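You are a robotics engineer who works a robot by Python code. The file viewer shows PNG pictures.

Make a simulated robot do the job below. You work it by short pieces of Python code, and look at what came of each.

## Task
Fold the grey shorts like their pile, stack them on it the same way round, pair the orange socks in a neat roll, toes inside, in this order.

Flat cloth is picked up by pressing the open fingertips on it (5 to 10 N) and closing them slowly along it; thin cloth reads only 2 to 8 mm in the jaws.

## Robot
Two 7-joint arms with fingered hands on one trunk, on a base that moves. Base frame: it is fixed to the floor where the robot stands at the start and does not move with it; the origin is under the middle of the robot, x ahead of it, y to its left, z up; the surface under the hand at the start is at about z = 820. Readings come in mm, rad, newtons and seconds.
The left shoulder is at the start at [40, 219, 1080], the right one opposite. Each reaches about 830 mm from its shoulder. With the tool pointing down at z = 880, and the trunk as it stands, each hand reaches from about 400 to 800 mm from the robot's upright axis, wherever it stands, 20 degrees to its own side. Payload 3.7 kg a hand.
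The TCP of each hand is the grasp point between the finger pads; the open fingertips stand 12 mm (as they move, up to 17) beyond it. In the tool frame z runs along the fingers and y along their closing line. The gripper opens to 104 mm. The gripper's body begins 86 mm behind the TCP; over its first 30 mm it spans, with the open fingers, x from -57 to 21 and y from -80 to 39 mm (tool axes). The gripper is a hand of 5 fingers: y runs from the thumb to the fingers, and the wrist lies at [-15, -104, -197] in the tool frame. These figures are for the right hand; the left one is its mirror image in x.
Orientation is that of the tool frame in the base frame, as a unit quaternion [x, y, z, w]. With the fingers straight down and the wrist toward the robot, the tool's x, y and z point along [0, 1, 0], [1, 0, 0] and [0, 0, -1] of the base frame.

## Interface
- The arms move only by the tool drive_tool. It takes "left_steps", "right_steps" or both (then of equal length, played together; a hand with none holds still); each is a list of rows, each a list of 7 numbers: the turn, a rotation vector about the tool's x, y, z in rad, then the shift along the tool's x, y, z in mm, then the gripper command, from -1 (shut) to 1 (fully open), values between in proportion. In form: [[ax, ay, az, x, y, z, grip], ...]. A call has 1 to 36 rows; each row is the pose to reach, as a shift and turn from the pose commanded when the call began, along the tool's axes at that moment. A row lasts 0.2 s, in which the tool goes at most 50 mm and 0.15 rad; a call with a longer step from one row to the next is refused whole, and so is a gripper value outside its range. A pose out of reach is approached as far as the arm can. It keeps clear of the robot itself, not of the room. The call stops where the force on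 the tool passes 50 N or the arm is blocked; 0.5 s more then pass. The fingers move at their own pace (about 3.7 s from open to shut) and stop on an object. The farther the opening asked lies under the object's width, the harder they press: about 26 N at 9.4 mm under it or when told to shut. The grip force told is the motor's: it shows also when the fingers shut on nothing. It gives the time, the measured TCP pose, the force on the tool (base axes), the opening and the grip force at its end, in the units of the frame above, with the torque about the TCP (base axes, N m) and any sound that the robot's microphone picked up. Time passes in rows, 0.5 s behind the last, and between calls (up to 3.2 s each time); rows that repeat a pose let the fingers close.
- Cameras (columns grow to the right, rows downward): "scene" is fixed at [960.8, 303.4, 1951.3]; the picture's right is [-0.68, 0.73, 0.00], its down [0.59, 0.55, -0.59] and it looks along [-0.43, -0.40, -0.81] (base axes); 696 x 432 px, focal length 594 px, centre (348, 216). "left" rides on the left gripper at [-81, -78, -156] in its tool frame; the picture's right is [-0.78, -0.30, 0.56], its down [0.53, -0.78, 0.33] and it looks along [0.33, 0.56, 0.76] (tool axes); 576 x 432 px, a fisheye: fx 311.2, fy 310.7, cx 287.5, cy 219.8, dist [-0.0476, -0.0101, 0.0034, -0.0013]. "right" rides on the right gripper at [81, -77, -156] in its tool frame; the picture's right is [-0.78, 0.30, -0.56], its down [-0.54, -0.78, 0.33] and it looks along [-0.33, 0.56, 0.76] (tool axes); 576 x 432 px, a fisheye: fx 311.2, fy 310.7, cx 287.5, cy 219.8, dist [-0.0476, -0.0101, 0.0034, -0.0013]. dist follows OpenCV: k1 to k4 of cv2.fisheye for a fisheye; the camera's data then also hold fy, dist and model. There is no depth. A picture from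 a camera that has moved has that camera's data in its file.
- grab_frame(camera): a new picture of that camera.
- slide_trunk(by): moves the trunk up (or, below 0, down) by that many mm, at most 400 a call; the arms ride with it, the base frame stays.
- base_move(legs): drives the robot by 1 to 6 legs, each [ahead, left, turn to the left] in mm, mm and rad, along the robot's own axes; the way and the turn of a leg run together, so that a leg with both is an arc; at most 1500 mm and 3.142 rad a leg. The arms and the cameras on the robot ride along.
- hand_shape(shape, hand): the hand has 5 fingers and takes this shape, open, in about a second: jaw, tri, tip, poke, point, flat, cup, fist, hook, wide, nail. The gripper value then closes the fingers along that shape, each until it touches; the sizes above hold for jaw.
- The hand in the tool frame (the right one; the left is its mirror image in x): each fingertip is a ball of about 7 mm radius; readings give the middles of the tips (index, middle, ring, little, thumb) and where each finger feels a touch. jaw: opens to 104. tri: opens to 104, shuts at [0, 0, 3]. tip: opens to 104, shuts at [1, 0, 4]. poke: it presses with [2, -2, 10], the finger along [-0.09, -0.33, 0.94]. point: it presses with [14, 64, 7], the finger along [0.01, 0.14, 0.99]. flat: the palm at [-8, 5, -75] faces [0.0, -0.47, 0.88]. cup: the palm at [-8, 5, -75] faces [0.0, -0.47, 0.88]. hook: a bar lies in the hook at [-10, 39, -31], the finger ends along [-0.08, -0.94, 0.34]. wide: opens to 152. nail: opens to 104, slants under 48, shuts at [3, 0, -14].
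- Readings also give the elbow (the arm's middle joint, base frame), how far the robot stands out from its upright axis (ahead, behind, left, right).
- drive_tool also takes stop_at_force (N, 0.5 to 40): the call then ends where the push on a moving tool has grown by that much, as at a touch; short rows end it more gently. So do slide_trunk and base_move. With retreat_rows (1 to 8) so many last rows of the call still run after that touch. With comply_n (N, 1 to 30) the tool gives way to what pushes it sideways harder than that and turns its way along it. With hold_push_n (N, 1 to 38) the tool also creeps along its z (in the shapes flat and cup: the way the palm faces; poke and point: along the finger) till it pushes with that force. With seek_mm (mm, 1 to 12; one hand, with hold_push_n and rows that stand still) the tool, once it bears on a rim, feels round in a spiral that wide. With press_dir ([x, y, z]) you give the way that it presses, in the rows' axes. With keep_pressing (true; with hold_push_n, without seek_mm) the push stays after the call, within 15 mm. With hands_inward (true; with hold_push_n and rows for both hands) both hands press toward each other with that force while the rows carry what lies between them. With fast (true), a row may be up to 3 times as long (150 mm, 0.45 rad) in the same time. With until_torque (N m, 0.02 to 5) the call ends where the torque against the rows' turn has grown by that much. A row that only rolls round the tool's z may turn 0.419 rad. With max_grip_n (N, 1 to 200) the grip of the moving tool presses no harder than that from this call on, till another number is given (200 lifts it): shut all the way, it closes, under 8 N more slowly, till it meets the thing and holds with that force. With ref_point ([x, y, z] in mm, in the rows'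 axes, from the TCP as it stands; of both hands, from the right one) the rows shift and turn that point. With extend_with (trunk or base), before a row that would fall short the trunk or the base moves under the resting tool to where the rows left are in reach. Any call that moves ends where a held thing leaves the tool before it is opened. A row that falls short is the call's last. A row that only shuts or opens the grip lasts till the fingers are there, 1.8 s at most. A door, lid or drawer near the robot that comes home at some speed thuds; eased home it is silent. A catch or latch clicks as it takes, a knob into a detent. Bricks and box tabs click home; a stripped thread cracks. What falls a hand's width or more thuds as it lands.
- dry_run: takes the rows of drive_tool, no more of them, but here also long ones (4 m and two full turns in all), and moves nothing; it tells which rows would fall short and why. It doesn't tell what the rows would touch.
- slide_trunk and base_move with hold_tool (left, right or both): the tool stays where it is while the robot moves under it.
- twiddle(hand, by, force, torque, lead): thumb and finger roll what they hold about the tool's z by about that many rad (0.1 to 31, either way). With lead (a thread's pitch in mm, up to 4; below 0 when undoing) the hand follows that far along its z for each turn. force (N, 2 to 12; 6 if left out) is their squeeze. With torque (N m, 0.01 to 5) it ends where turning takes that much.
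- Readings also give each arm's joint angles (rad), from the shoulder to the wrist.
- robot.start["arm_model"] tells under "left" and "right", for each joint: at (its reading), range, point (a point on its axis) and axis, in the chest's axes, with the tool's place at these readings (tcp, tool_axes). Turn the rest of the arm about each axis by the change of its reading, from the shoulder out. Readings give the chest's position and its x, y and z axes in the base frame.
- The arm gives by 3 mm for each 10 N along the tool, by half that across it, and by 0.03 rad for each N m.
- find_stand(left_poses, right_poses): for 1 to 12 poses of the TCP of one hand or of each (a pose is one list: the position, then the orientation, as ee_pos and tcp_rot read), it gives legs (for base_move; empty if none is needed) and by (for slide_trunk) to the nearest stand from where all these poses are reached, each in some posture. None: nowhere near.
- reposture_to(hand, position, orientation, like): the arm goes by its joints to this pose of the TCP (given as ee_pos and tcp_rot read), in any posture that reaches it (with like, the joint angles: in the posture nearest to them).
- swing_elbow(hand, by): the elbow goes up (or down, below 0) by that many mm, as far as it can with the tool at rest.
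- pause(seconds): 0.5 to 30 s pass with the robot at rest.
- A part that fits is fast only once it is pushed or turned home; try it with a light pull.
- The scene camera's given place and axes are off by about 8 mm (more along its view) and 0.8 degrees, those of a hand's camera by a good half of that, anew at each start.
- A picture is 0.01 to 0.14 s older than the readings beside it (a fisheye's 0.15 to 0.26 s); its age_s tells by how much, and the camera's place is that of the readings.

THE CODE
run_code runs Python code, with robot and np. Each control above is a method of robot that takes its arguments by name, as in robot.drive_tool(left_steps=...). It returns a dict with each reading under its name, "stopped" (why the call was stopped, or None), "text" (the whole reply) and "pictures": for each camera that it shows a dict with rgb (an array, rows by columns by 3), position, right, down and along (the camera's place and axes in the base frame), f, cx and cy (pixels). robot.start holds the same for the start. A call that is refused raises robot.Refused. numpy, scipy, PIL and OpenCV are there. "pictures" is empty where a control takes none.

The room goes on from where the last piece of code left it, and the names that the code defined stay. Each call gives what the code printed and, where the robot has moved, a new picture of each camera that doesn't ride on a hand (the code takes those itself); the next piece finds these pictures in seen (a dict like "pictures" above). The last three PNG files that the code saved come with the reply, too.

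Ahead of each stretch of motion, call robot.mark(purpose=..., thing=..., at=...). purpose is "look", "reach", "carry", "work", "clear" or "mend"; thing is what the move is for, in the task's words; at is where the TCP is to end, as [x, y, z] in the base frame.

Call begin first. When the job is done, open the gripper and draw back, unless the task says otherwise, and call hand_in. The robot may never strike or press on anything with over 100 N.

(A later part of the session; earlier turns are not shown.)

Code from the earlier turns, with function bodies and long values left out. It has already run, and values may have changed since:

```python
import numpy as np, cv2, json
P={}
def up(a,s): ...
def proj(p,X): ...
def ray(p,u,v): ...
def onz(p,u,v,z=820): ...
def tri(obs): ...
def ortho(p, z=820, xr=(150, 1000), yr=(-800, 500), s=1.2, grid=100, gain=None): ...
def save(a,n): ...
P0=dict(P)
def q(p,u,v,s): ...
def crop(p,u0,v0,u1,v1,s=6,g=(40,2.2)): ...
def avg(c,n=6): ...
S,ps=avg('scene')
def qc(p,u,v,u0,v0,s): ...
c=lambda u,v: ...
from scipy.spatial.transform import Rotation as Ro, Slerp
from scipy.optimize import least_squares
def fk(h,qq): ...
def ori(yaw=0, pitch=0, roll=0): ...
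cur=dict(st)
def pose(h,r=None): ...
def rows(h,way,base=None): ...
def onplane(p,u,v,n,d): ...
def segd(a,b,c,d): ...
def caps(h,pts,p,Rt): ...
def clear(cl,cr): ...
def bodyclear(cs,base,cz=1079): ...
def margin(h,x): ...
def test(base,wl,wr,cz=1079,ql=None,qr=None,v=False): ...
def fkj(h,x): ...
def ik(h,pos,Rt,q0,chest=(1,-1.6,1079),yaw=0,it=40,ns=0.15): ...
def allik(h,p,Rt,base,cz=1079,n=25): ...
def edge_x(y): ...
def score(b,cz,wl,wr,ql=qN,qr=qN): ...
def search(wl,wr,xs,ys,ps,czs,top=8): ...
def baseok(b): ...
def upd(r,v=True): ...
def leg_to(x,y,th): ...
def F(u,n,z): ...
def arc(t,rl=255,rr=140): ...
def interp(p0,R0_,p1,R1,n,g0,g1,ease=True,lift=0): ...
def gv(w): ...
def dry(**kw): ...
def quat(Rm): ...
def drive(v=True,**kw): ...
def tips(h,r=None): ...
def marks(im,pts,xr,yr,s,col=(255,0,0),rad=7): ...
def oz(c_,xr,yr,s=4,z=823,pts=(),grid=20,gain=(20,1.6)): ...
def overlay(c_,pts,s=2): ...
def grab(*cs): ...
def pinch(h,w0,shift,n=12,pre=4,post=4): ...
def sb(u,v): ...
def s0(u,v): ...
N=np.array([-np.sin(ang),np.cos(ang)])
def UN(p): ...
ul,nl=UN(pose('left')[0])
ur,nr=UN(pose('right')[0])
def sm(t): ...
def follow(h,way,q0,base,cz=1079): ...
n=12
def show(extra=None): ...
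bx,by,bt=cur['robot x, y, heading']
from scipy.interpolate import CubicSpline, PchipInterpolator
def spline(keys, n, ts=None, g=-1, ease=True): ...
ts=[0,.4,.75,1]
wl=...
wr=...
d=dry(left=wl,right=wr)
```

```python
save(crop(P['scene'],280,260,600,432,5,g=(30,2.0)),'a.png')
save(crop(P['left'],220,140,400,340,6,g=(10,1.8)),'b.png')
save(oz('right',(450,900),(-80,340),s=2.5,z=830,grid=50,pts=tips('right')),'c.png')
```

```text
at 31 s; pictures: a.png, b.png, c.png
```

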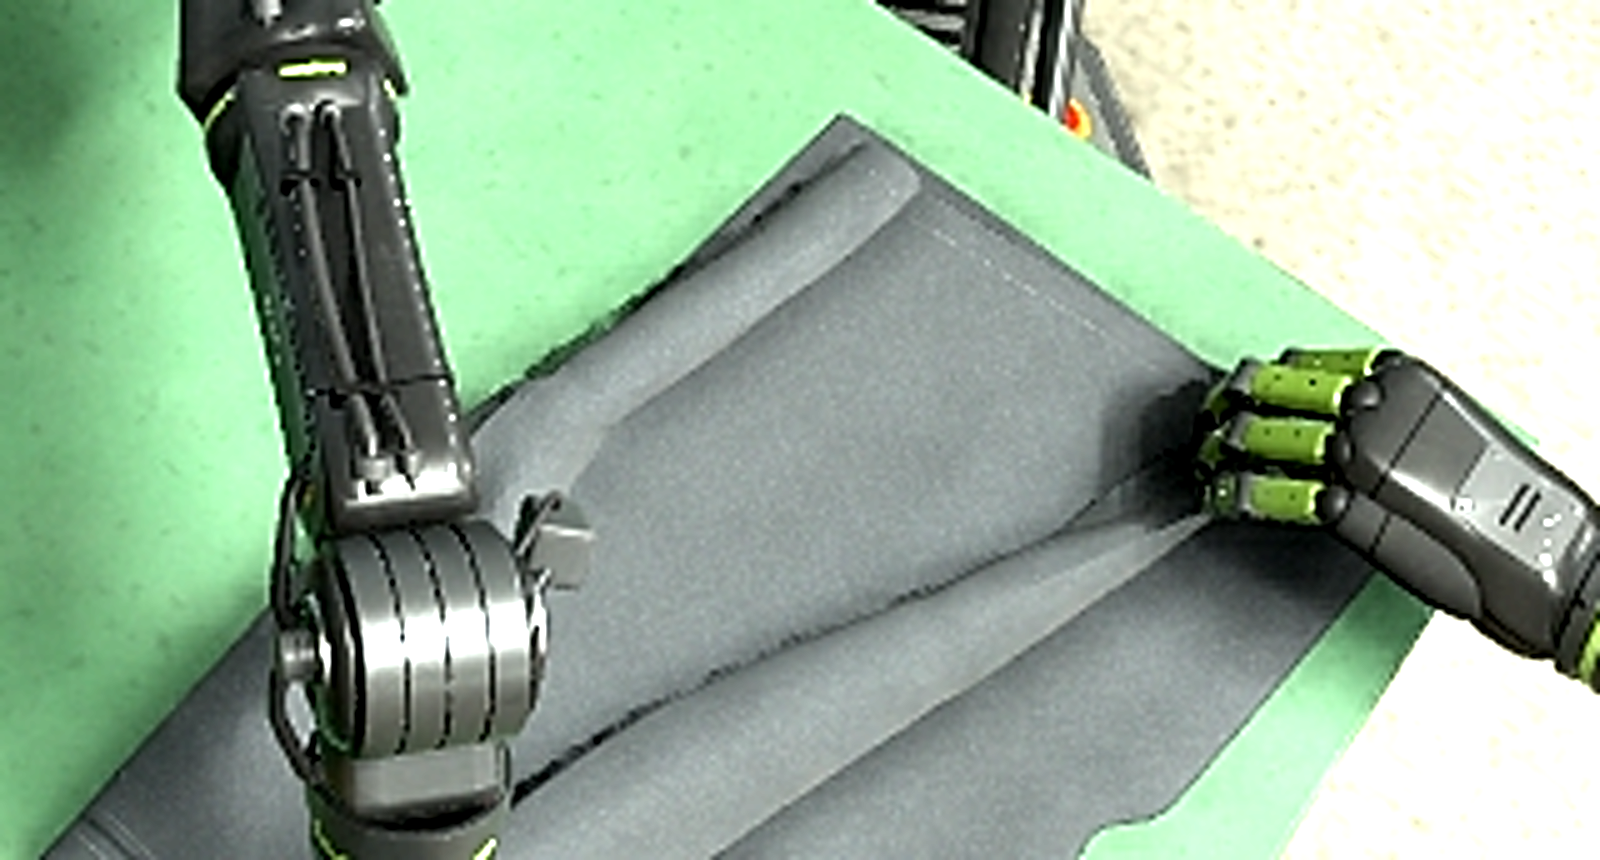

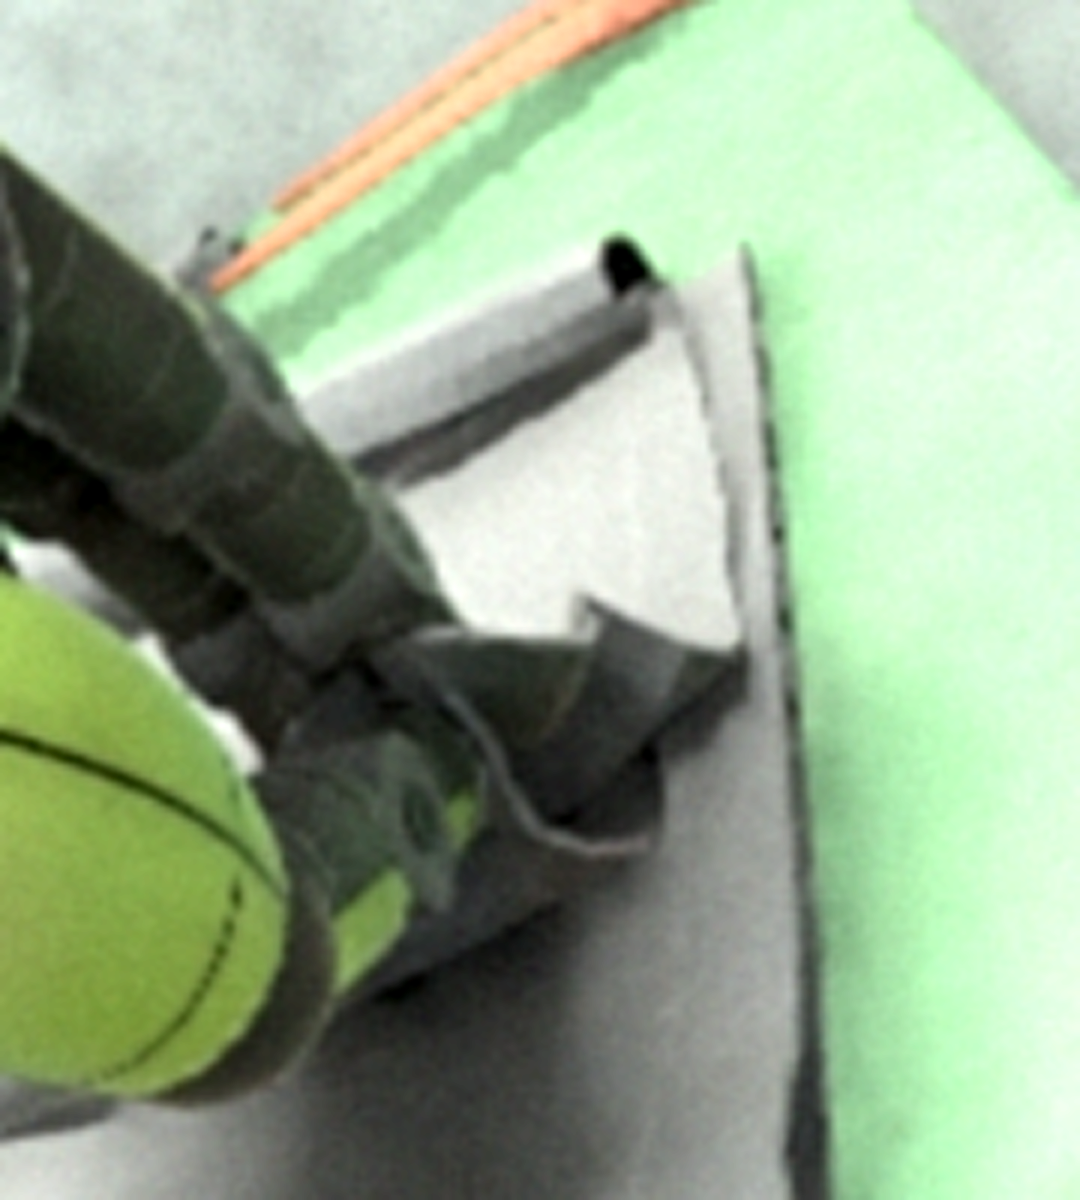

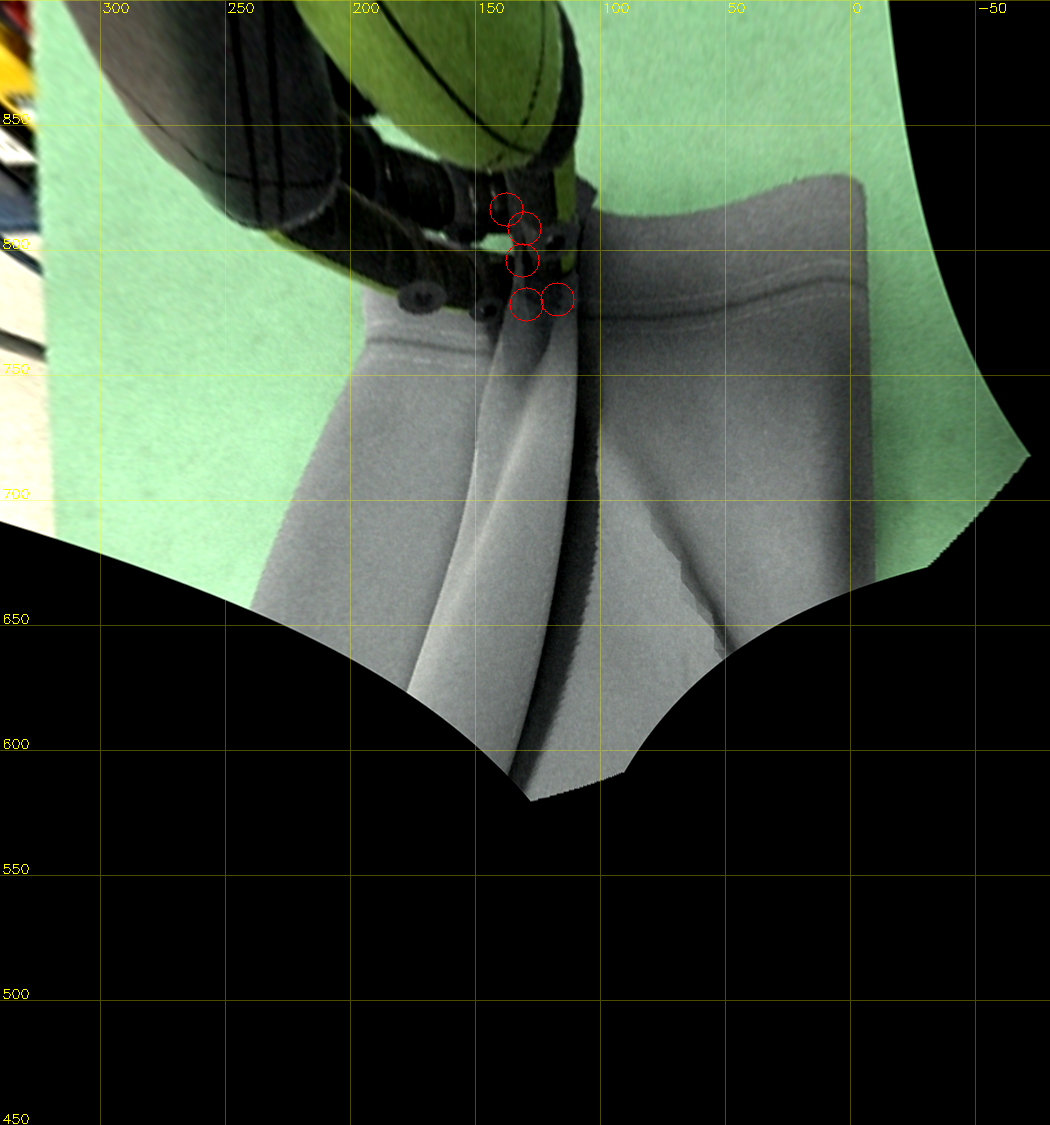

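```python
robot.mark(purpose='clear',thing='grey shorts',at=F(-161,285,865).tolist())
pl,Rl=pose('left');pr,Rr=pose('right')
n=8
wl=[(pl+np.r_[N*32,14]*i/n,Rl,gv(55*i/n)) for i in range(1,n+1)]
wr=[(pr+np.r_[N*26,8]*i/n,ori(88,-22+6*i/n,-28-6*i/n),gv(55*i/n)) for i in range(1,n+1)]
d=dry(left=wl,right=wr)
if not any('fall short' in k for k in d):
    r=drive(left=wl+wl[-1:]*2,right=wr+wr[-1:]*2); show()
    print(tips('left').round(),tips('right').round())
```

```text
every row is in reach
t 33.7 stopped None base [97.7, -131.1, 0.553] chest [98.2, -130.3, 1080.2]
  left [357.3, 265.0, 863.7] F [-0.1, -0.2, 0.1] w 54.0 g 0.0 q [1.0, 0.73, -0.92, 1.09, 2.42, -1.86, -1.64]
  right [784.0, 145.8, 855.9] F [-0.4, -0.5, -0.8] w 54.8 g 0.0 q [1.42, 0.14, -1.28, 0.7, 1.0, -1.04, -0.67]
   left_mean force : [-0.06, -0.1, -0.04]
   right_mean force : [-0.48, -0.6, -0.42]
   left joints allow a turn about the tool's z of : [0.349, -5.061]
   right joints allow a turn about the tool's z of : [1.745, -0.175]
[[352. 236. 882.]
 [370. 236. 882.]
 [387. 240. 886.]
 [400. 246. 897.]
 [356. 290. 840.]] [[783. 178. 840.]
 [797. 179. 849.]
 [808. 183. 861.]
 [814. 190. 879.]
 [784. 111. 863.]]
at 34 s; pictures: scene, a.png, b.png
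```

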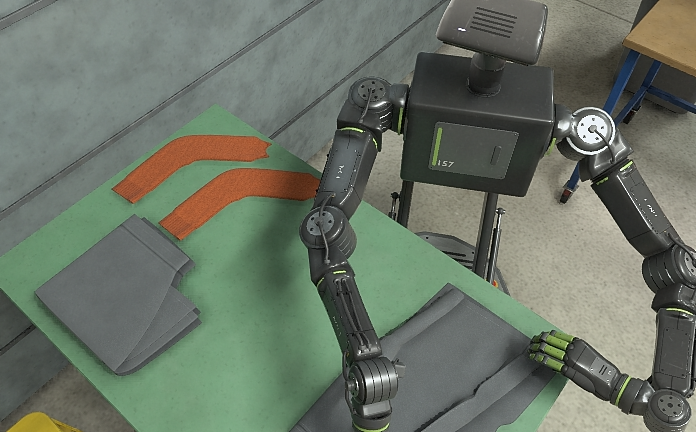

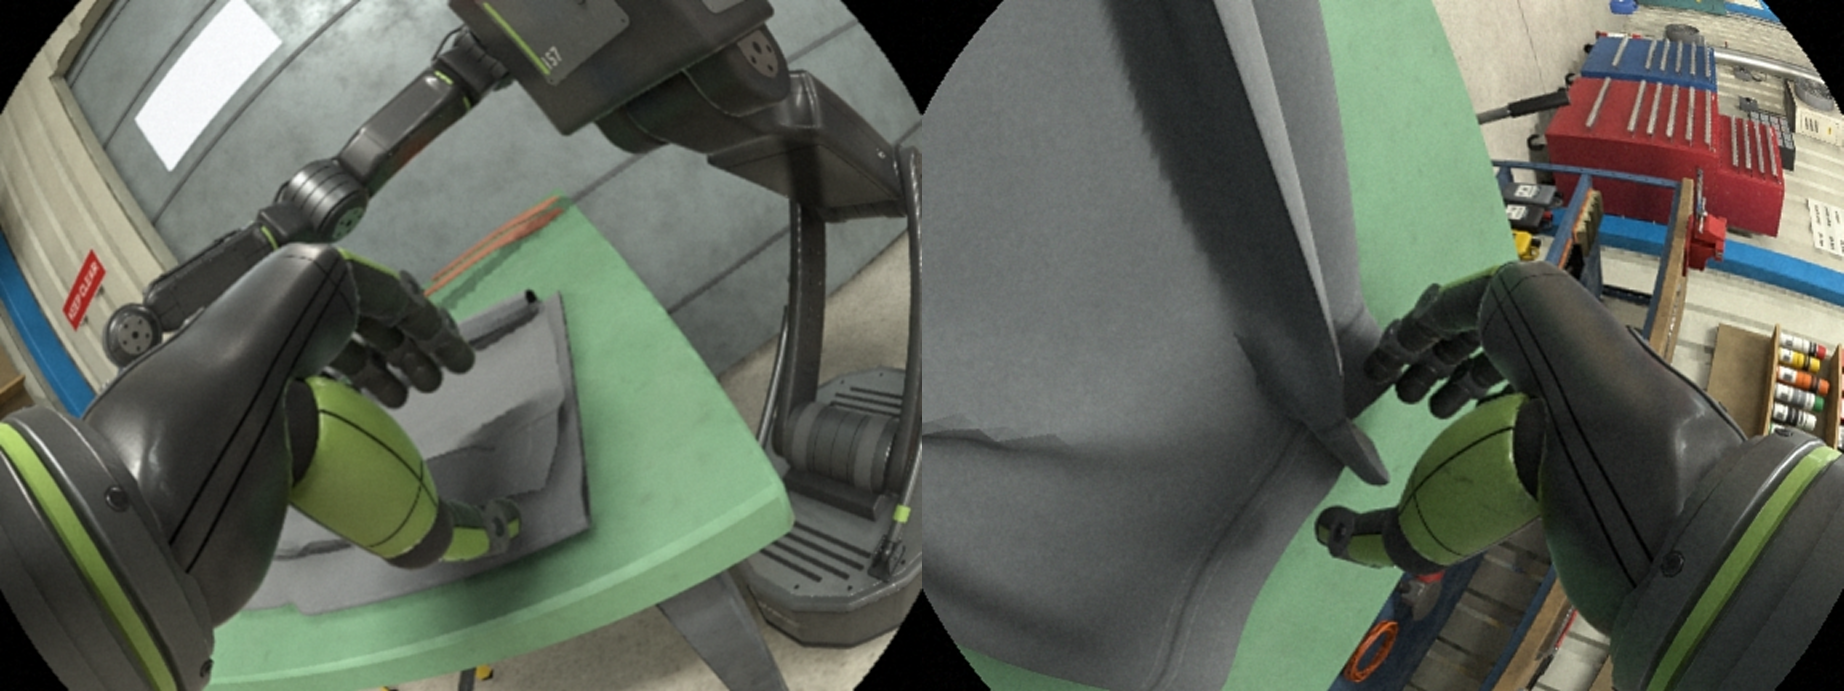

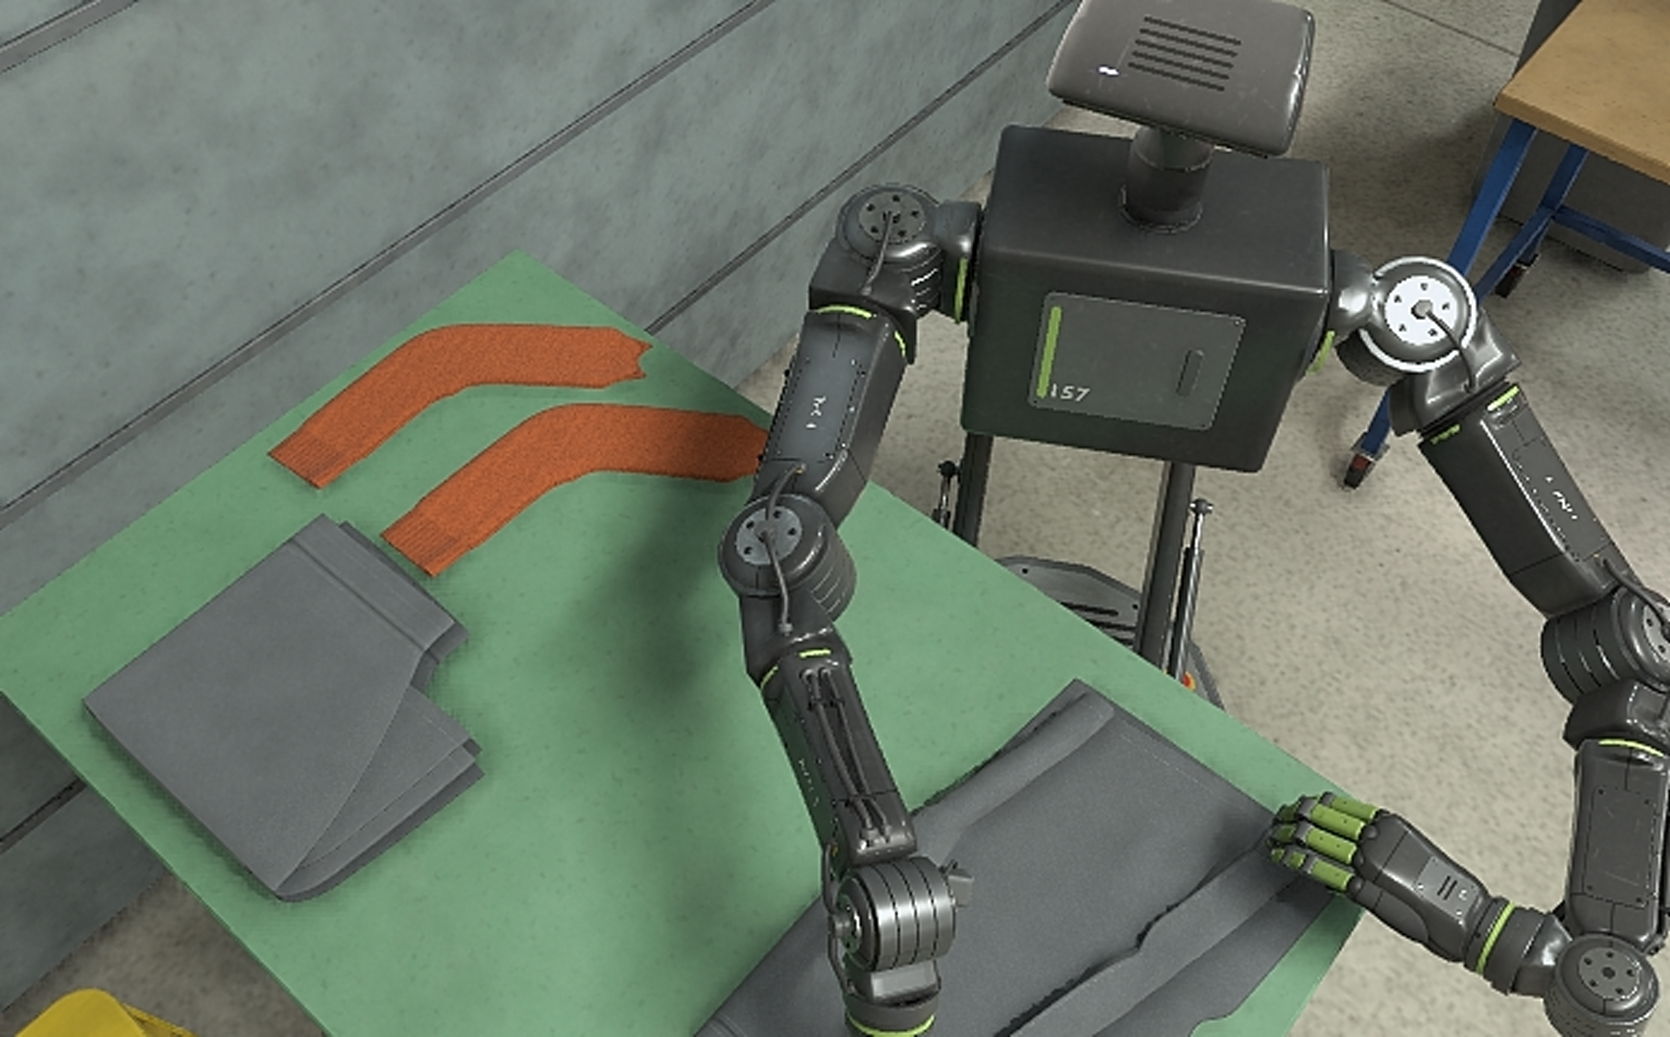

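```python
save(crop(P['scene'],380,270,620,432,6,g=(30,2.0)),'a.png')
save(crop(P['left'],140,160,400,410,5,g=(10,1.8)),'b.png')
save(crop(P['right'],80,0,340,380,3.4,g=(10,1.8)),'c.png')
```

```text
at 34 s; pictures: a.png, b.png, c.png
```

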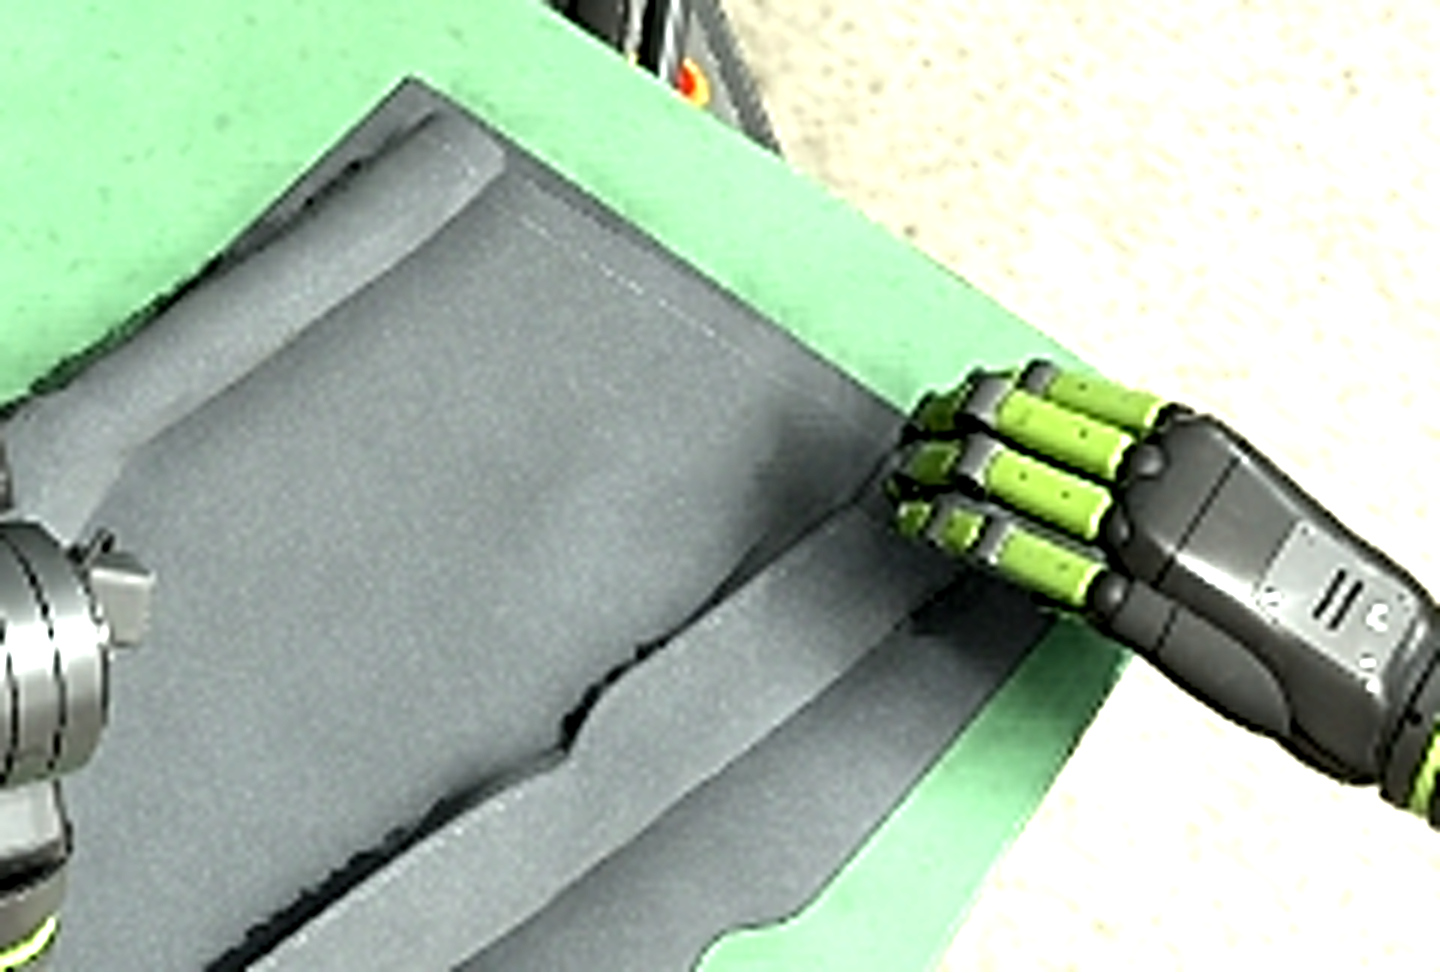

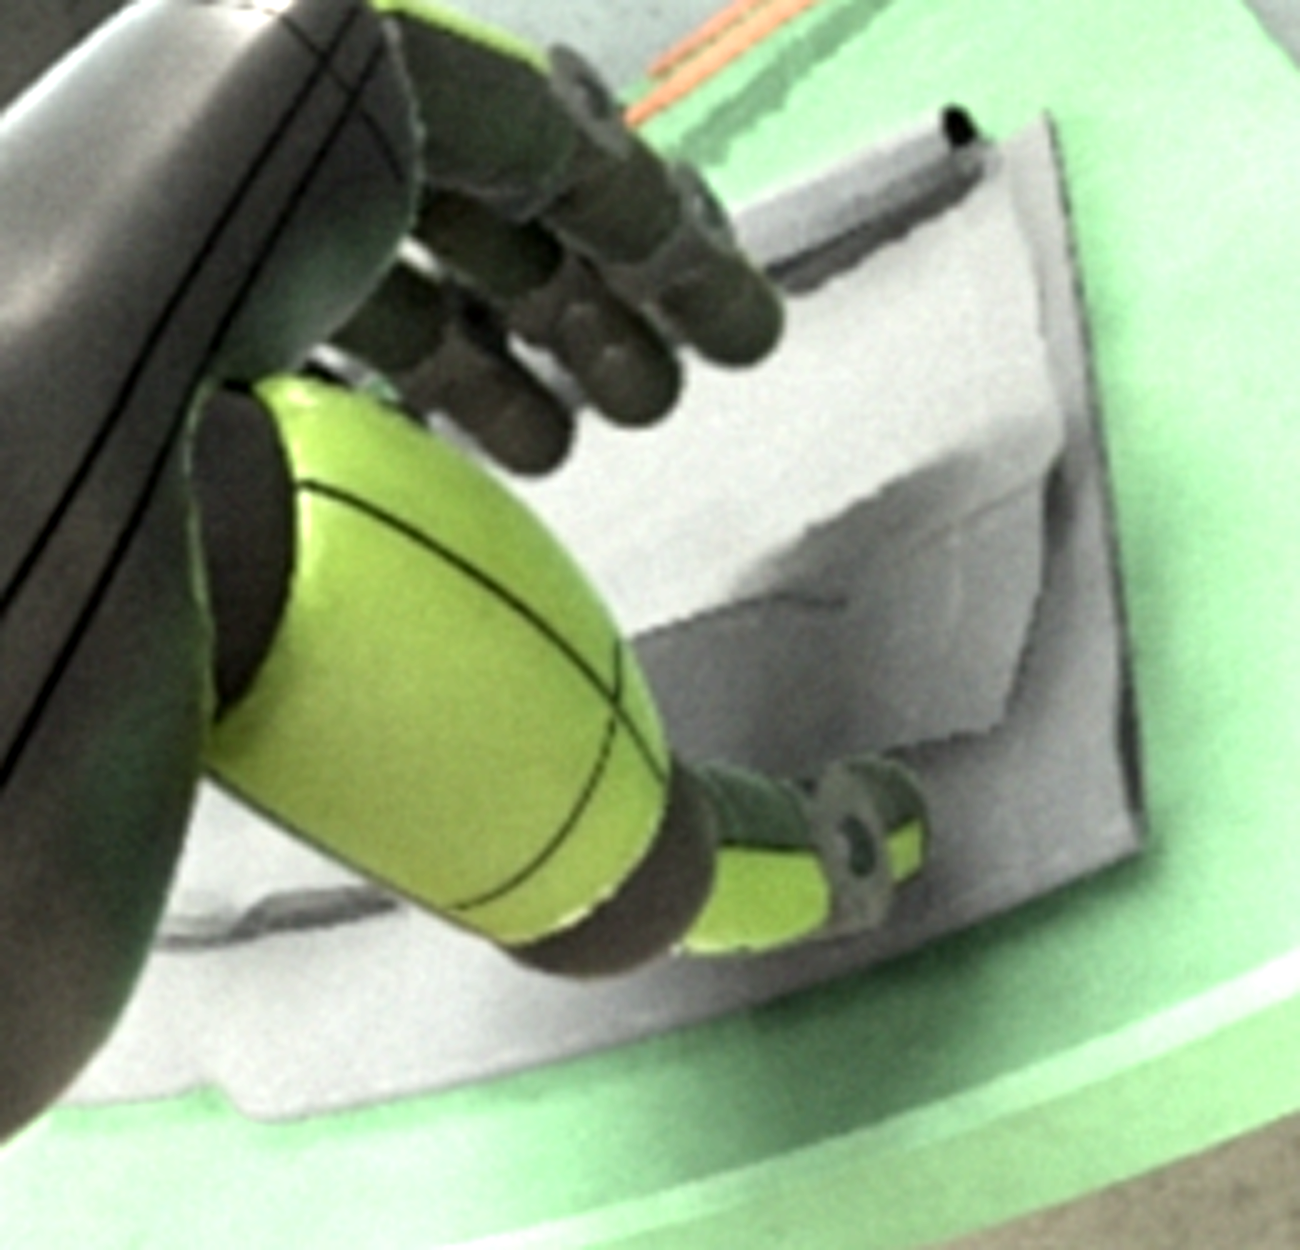

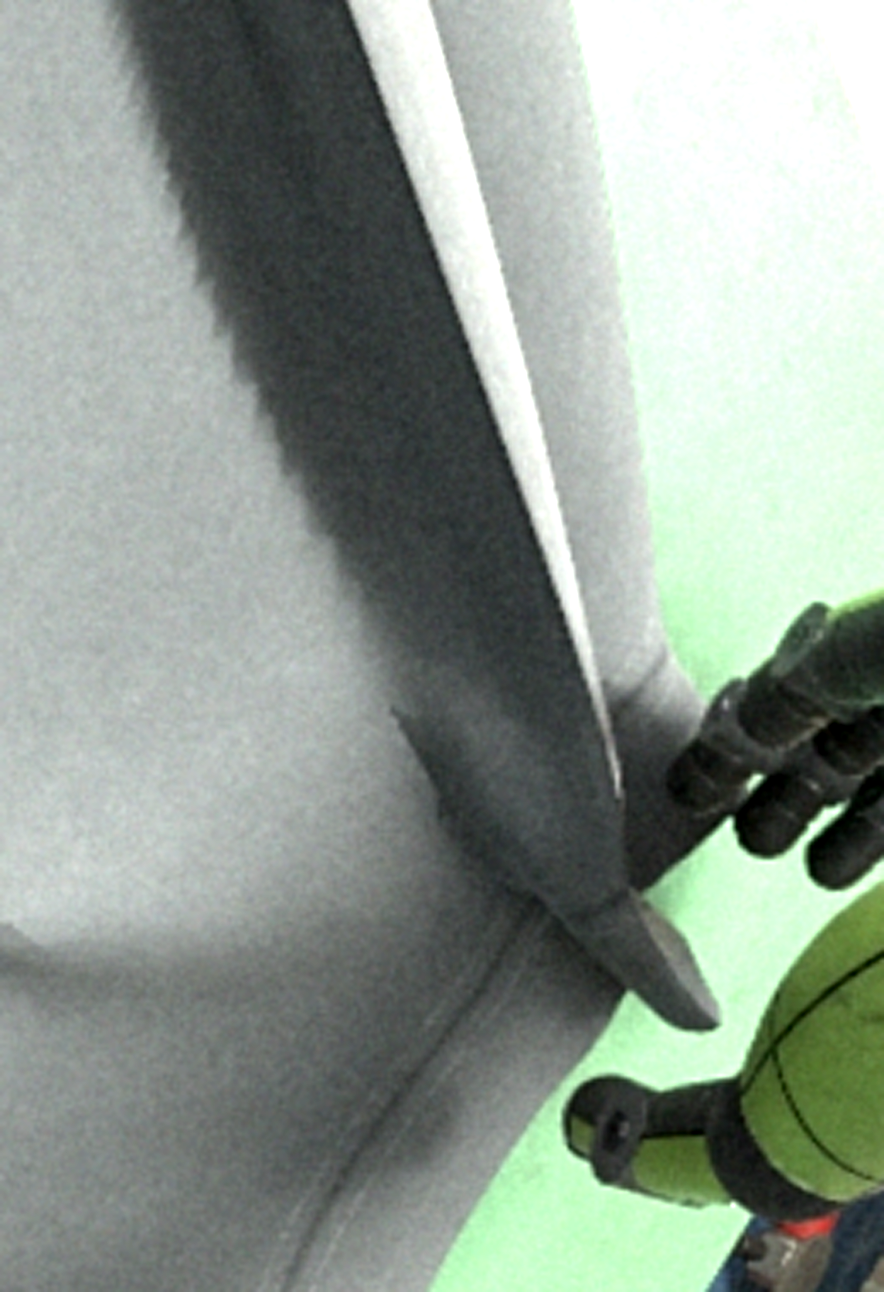

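```python
# refine the scene camera against points measured by the hand cameras
ref=[((350,-326,823),(825,502)),((336,24,823),(1127,710)),((752,1,824),(781,1050)),((526,-6,822),(962,840)),((820,-189,826),(537,948)),((313,-375,821),(813,456)),((325,310,823),(1420,907))]
def scam(x):
    Rm=Ro.from_rotvec(x[3:]).as_matrix(); p=dict(S0)
    p['position']=S0['position']+x[:3]
    for k in('right','down','along'): p[k]=Rm@S0[k]
    return p
S0={k:v for k,v in P0['scene'].items()}
def res(x):
    p=scam(x); u,v=proj(p,np.array([a for a,b in ref])); t=(np.array([b for a,b in ref])+.5)/2.5-.5
    return np.r_[(u-t[:,0]),(v-t[:,1]),x[:3]/8,x[3:]/0.012]
sol=least_squares(res,np.zeros(6));print(sol.x,res(sol.x).round(1))
SC=scam(sol.x)
def fixs(p): 
    p=dict(p)
    for k in('position','right','down','along'): p[k]=SC[k]
    return p
_g=grab
def grab(*cs):
    _g(*cs)
    if not cs or 'scene' in cs: P['scene']=fixs(P['scene'])
P['scene']=fixs(P['scene']); S=fixs(S)
xr,yr=(280,860),(-60,340)
tp=np.vstack([tips('left'),tips('right')])
save(np.hstack([oz('scene',xr,yr,s=1.6,z=835,grid=50,pts=tp),oz('left',xr,yr,s=1.6,z=835,grid=50,pts=tp),oz('right',xr,yr,s=1.6,z=835,grid=50,pts=tp)]),'a.png')
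a=lambda u,v: qc(P['scene'],u,v,380,270,6)
b=lambda u,v: qc(P['left'],u,v,140,160,5)
c=lambda u,v: qc(P['right'],u,v,80,0,3.4)
print('tube end',tri([a(478,135),b(950,108)]))
print('notch',tri([a(568,742),b(230,925)]))
print('low hem in',tri([a(410,78),b(1047,112)]))
for z in (850,865,880): print(z,'waist flap',onz(*c(715,1025),z=z).round(),onz(*c(630,890),z=z).round(),onz(*c(345,0),z=z).round())
print('waist crease',onz(*c(530,895),z=838),onz(*c(622,990),z=838))
for z in (835,845,855): print(z,'hem flap',[onz(*b(*k),z=z).round() for k in((1000,730),(1045,480),(1060,420),(840,600),(620,640))])
```

```text
[  1.08981446 -11.53654631   5.24737766  -0.00013668  -0.00333781  -0.01389725] [-0.7 -0.1 -2.4 -0.7  1.7 -0.1  1.9  1.2 -0.6 -1.  -1.   0.   0.6  0.8  0.1 -1.4  0.7 -0.  -0.3 -1.2]
tube end (array([350.29189178,  54.99370581, 847.4791503 ]), [3.9644580155075086, 3.9644580155075917])
notch (array([519.28916015, 218.27901658, 838.95146701]), [16.058124253437086, 16.058124253436894])
low hem in (array([335.75383753,  18.1785781 , 823.61143366]), [2.9214580175604614, 2.9214580175605787])
850 waist flap [821. 142. 850.] [771. 147. 850.] [627. 186. 850.]
865 waist flap [795. 136. 865.] [752. 141. 865.] [627. 174. 865.]
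880 waist flap [769. 131. 880.] [733. 134. 880.] [627. 163. 880.]
waist crease [763.52103888 136.00459207 838.        ] [802.56027313 136.01318116 838.        ]
835 hem flap [array([341., 279., 835.]), array([334., 226., 835.]), array([331., 211., 835.]), array([371., 227., 835.]), array([426., 198., 835.])]
845 hem flap [array([334., 294., 845.]), array([328., 247., 845.]), array([325., 233., 845.]), array([361., 247., 845.]), array([410., 221., 845.])]
855 hem flap [array([327., 308., 855.]), array([322., 267., 855.]), array([319., 254., 855.]), array([351., 267., 855.]), array([395., 244., 855.])]
at 34 s; pictures: a.png
```

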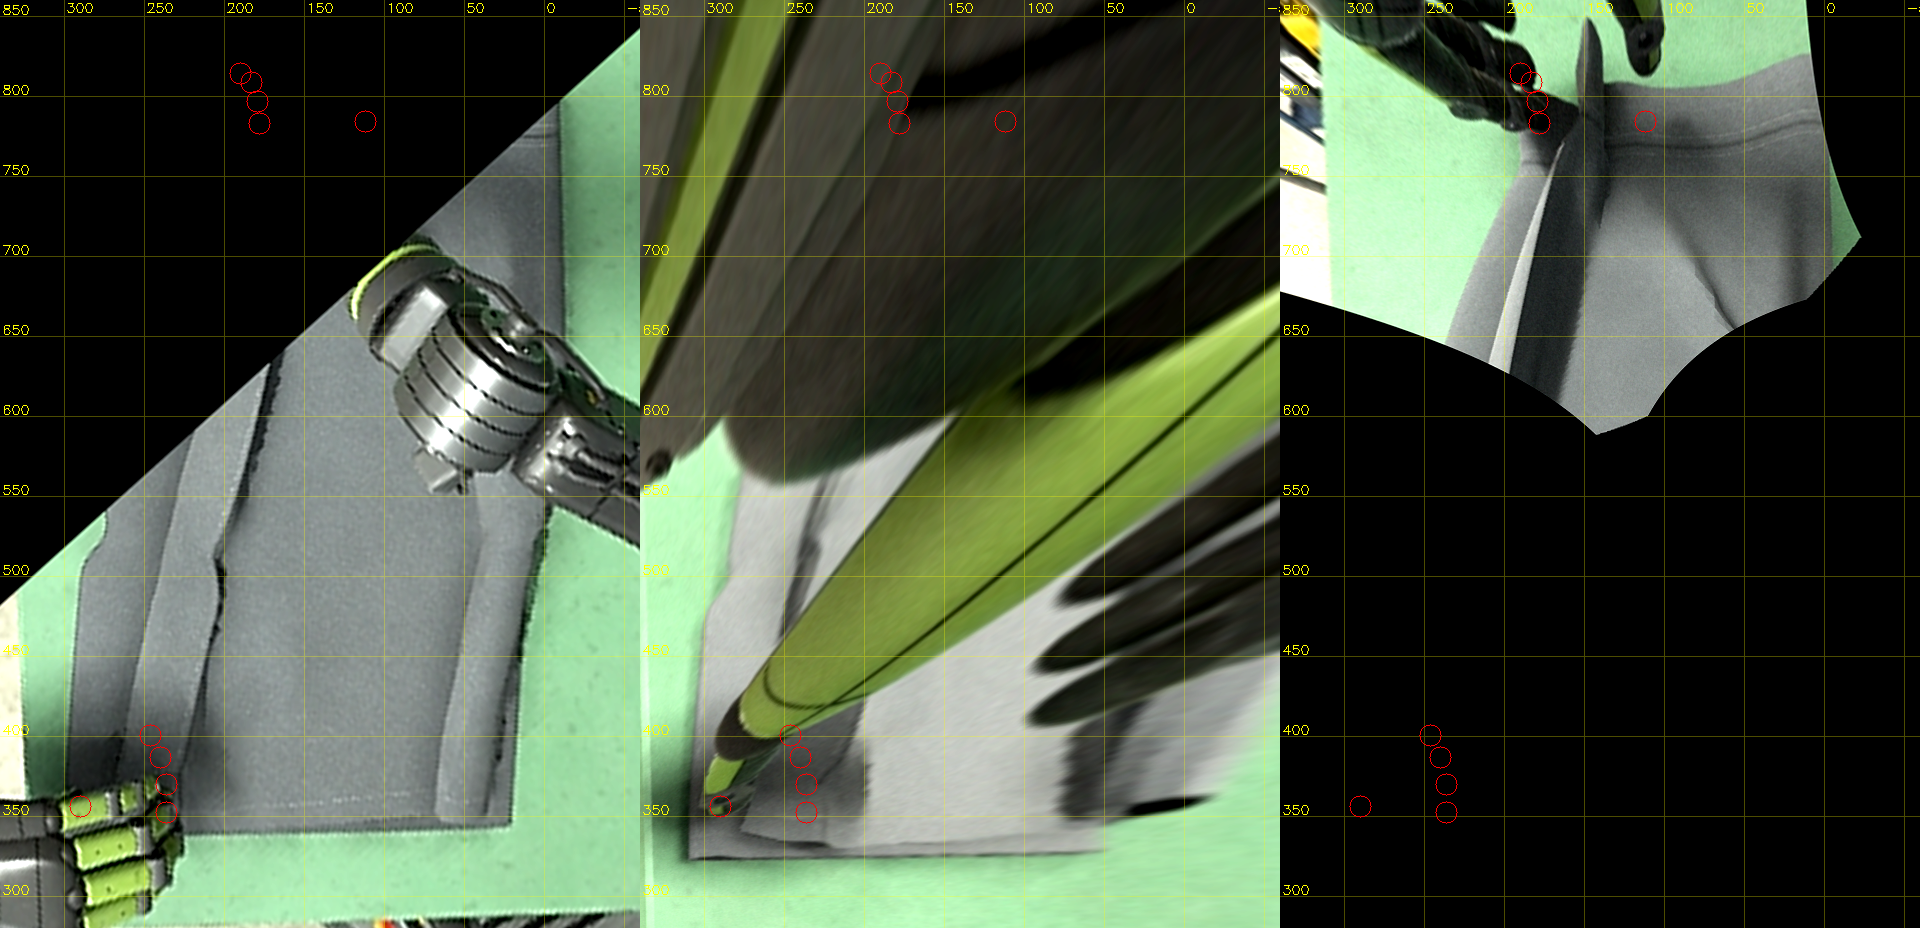

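```python
robot.mark(purpose='mend',thing='grey shorts',at=[786,180,848])
pl,Rl=pose('left');pr,Rr=pose('right')
wr=spline([(pr,Rr,gv(55)),((786,141,853),ori(88,-6,-34),gv(30)),((786,139,852),ori(88,-6,-34),-1)],10,[0,.45,1],ease=False)
wr+=wr[-1:]*3
wl=spline([(pl,Rl,gv(55)),((375,268,900),ori(-88,30),gv(62)),((465,225,905),ori(-84,8),gv(70))],13,[0,.35,1])
qL=np.array(cur['left_joint angles']);qR=np.array(cur['right_joint angles'])
test(cur['robot x, y, heading'],wl[-1:]*2,[wr[-1],((786,180,848),ori(88,-15,-40))],v=True)
d=dry(left=wl,right=wr)
if not any('fall short' in k for k in d):
    r=drive(left=wl,right=wr); show()
    save(crop(P['right'],80,0,340,380,3,g=(10,1.8)),'c.png')
```

```text
[  0.     0.     0.42   0.7  130.32 243.39] [ 1.41  0.55 -1.24  1.2   2.12 -1.59 -1.34] [ 1.34  0.3  -1.24  0.94  0.98 -0.93 -0.54] [ 176.  351. 1040.] [ 547. -202. 1018.]
[  0.     0.     0.46   0.44  92.26 221.22] [ 1.45  0.57 -1.33  1.2   2.18 -1.55 -1.36] [ 1.42  0.04 -1.33  0.59  0.94 -0.92 -0.65] [ 175.  354. 1051.] [ 515. -125. 1036.]
every row is in reach
t 36.9 stopped None base [97.7, -131.1, 0.553] chest [98.9, -131.2, 1080.7]
  left [465.5, 225.0, 906.1] F [0.1, 0.1, 0.1] w 69.9 g 0.0 q [1.34, 0.51, -1.1, 1.17, 2.02, -1.66, -1.32]
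  right [785.6, 138.6, 852.8] F [-0.3, 0.0, -0.6] w 0.0 g 26.3 q [1.35, 0.3, -1.23, 0.93, 0.97, -0.93, -0.56]
   left joints allow a turn about the tool's z of : [1.571, -4.538]
   right joints allow a turn about the tool's z of : [1.92, -0.524]
at 37 s; pictures: scene, a.png, b.png, c.png
```

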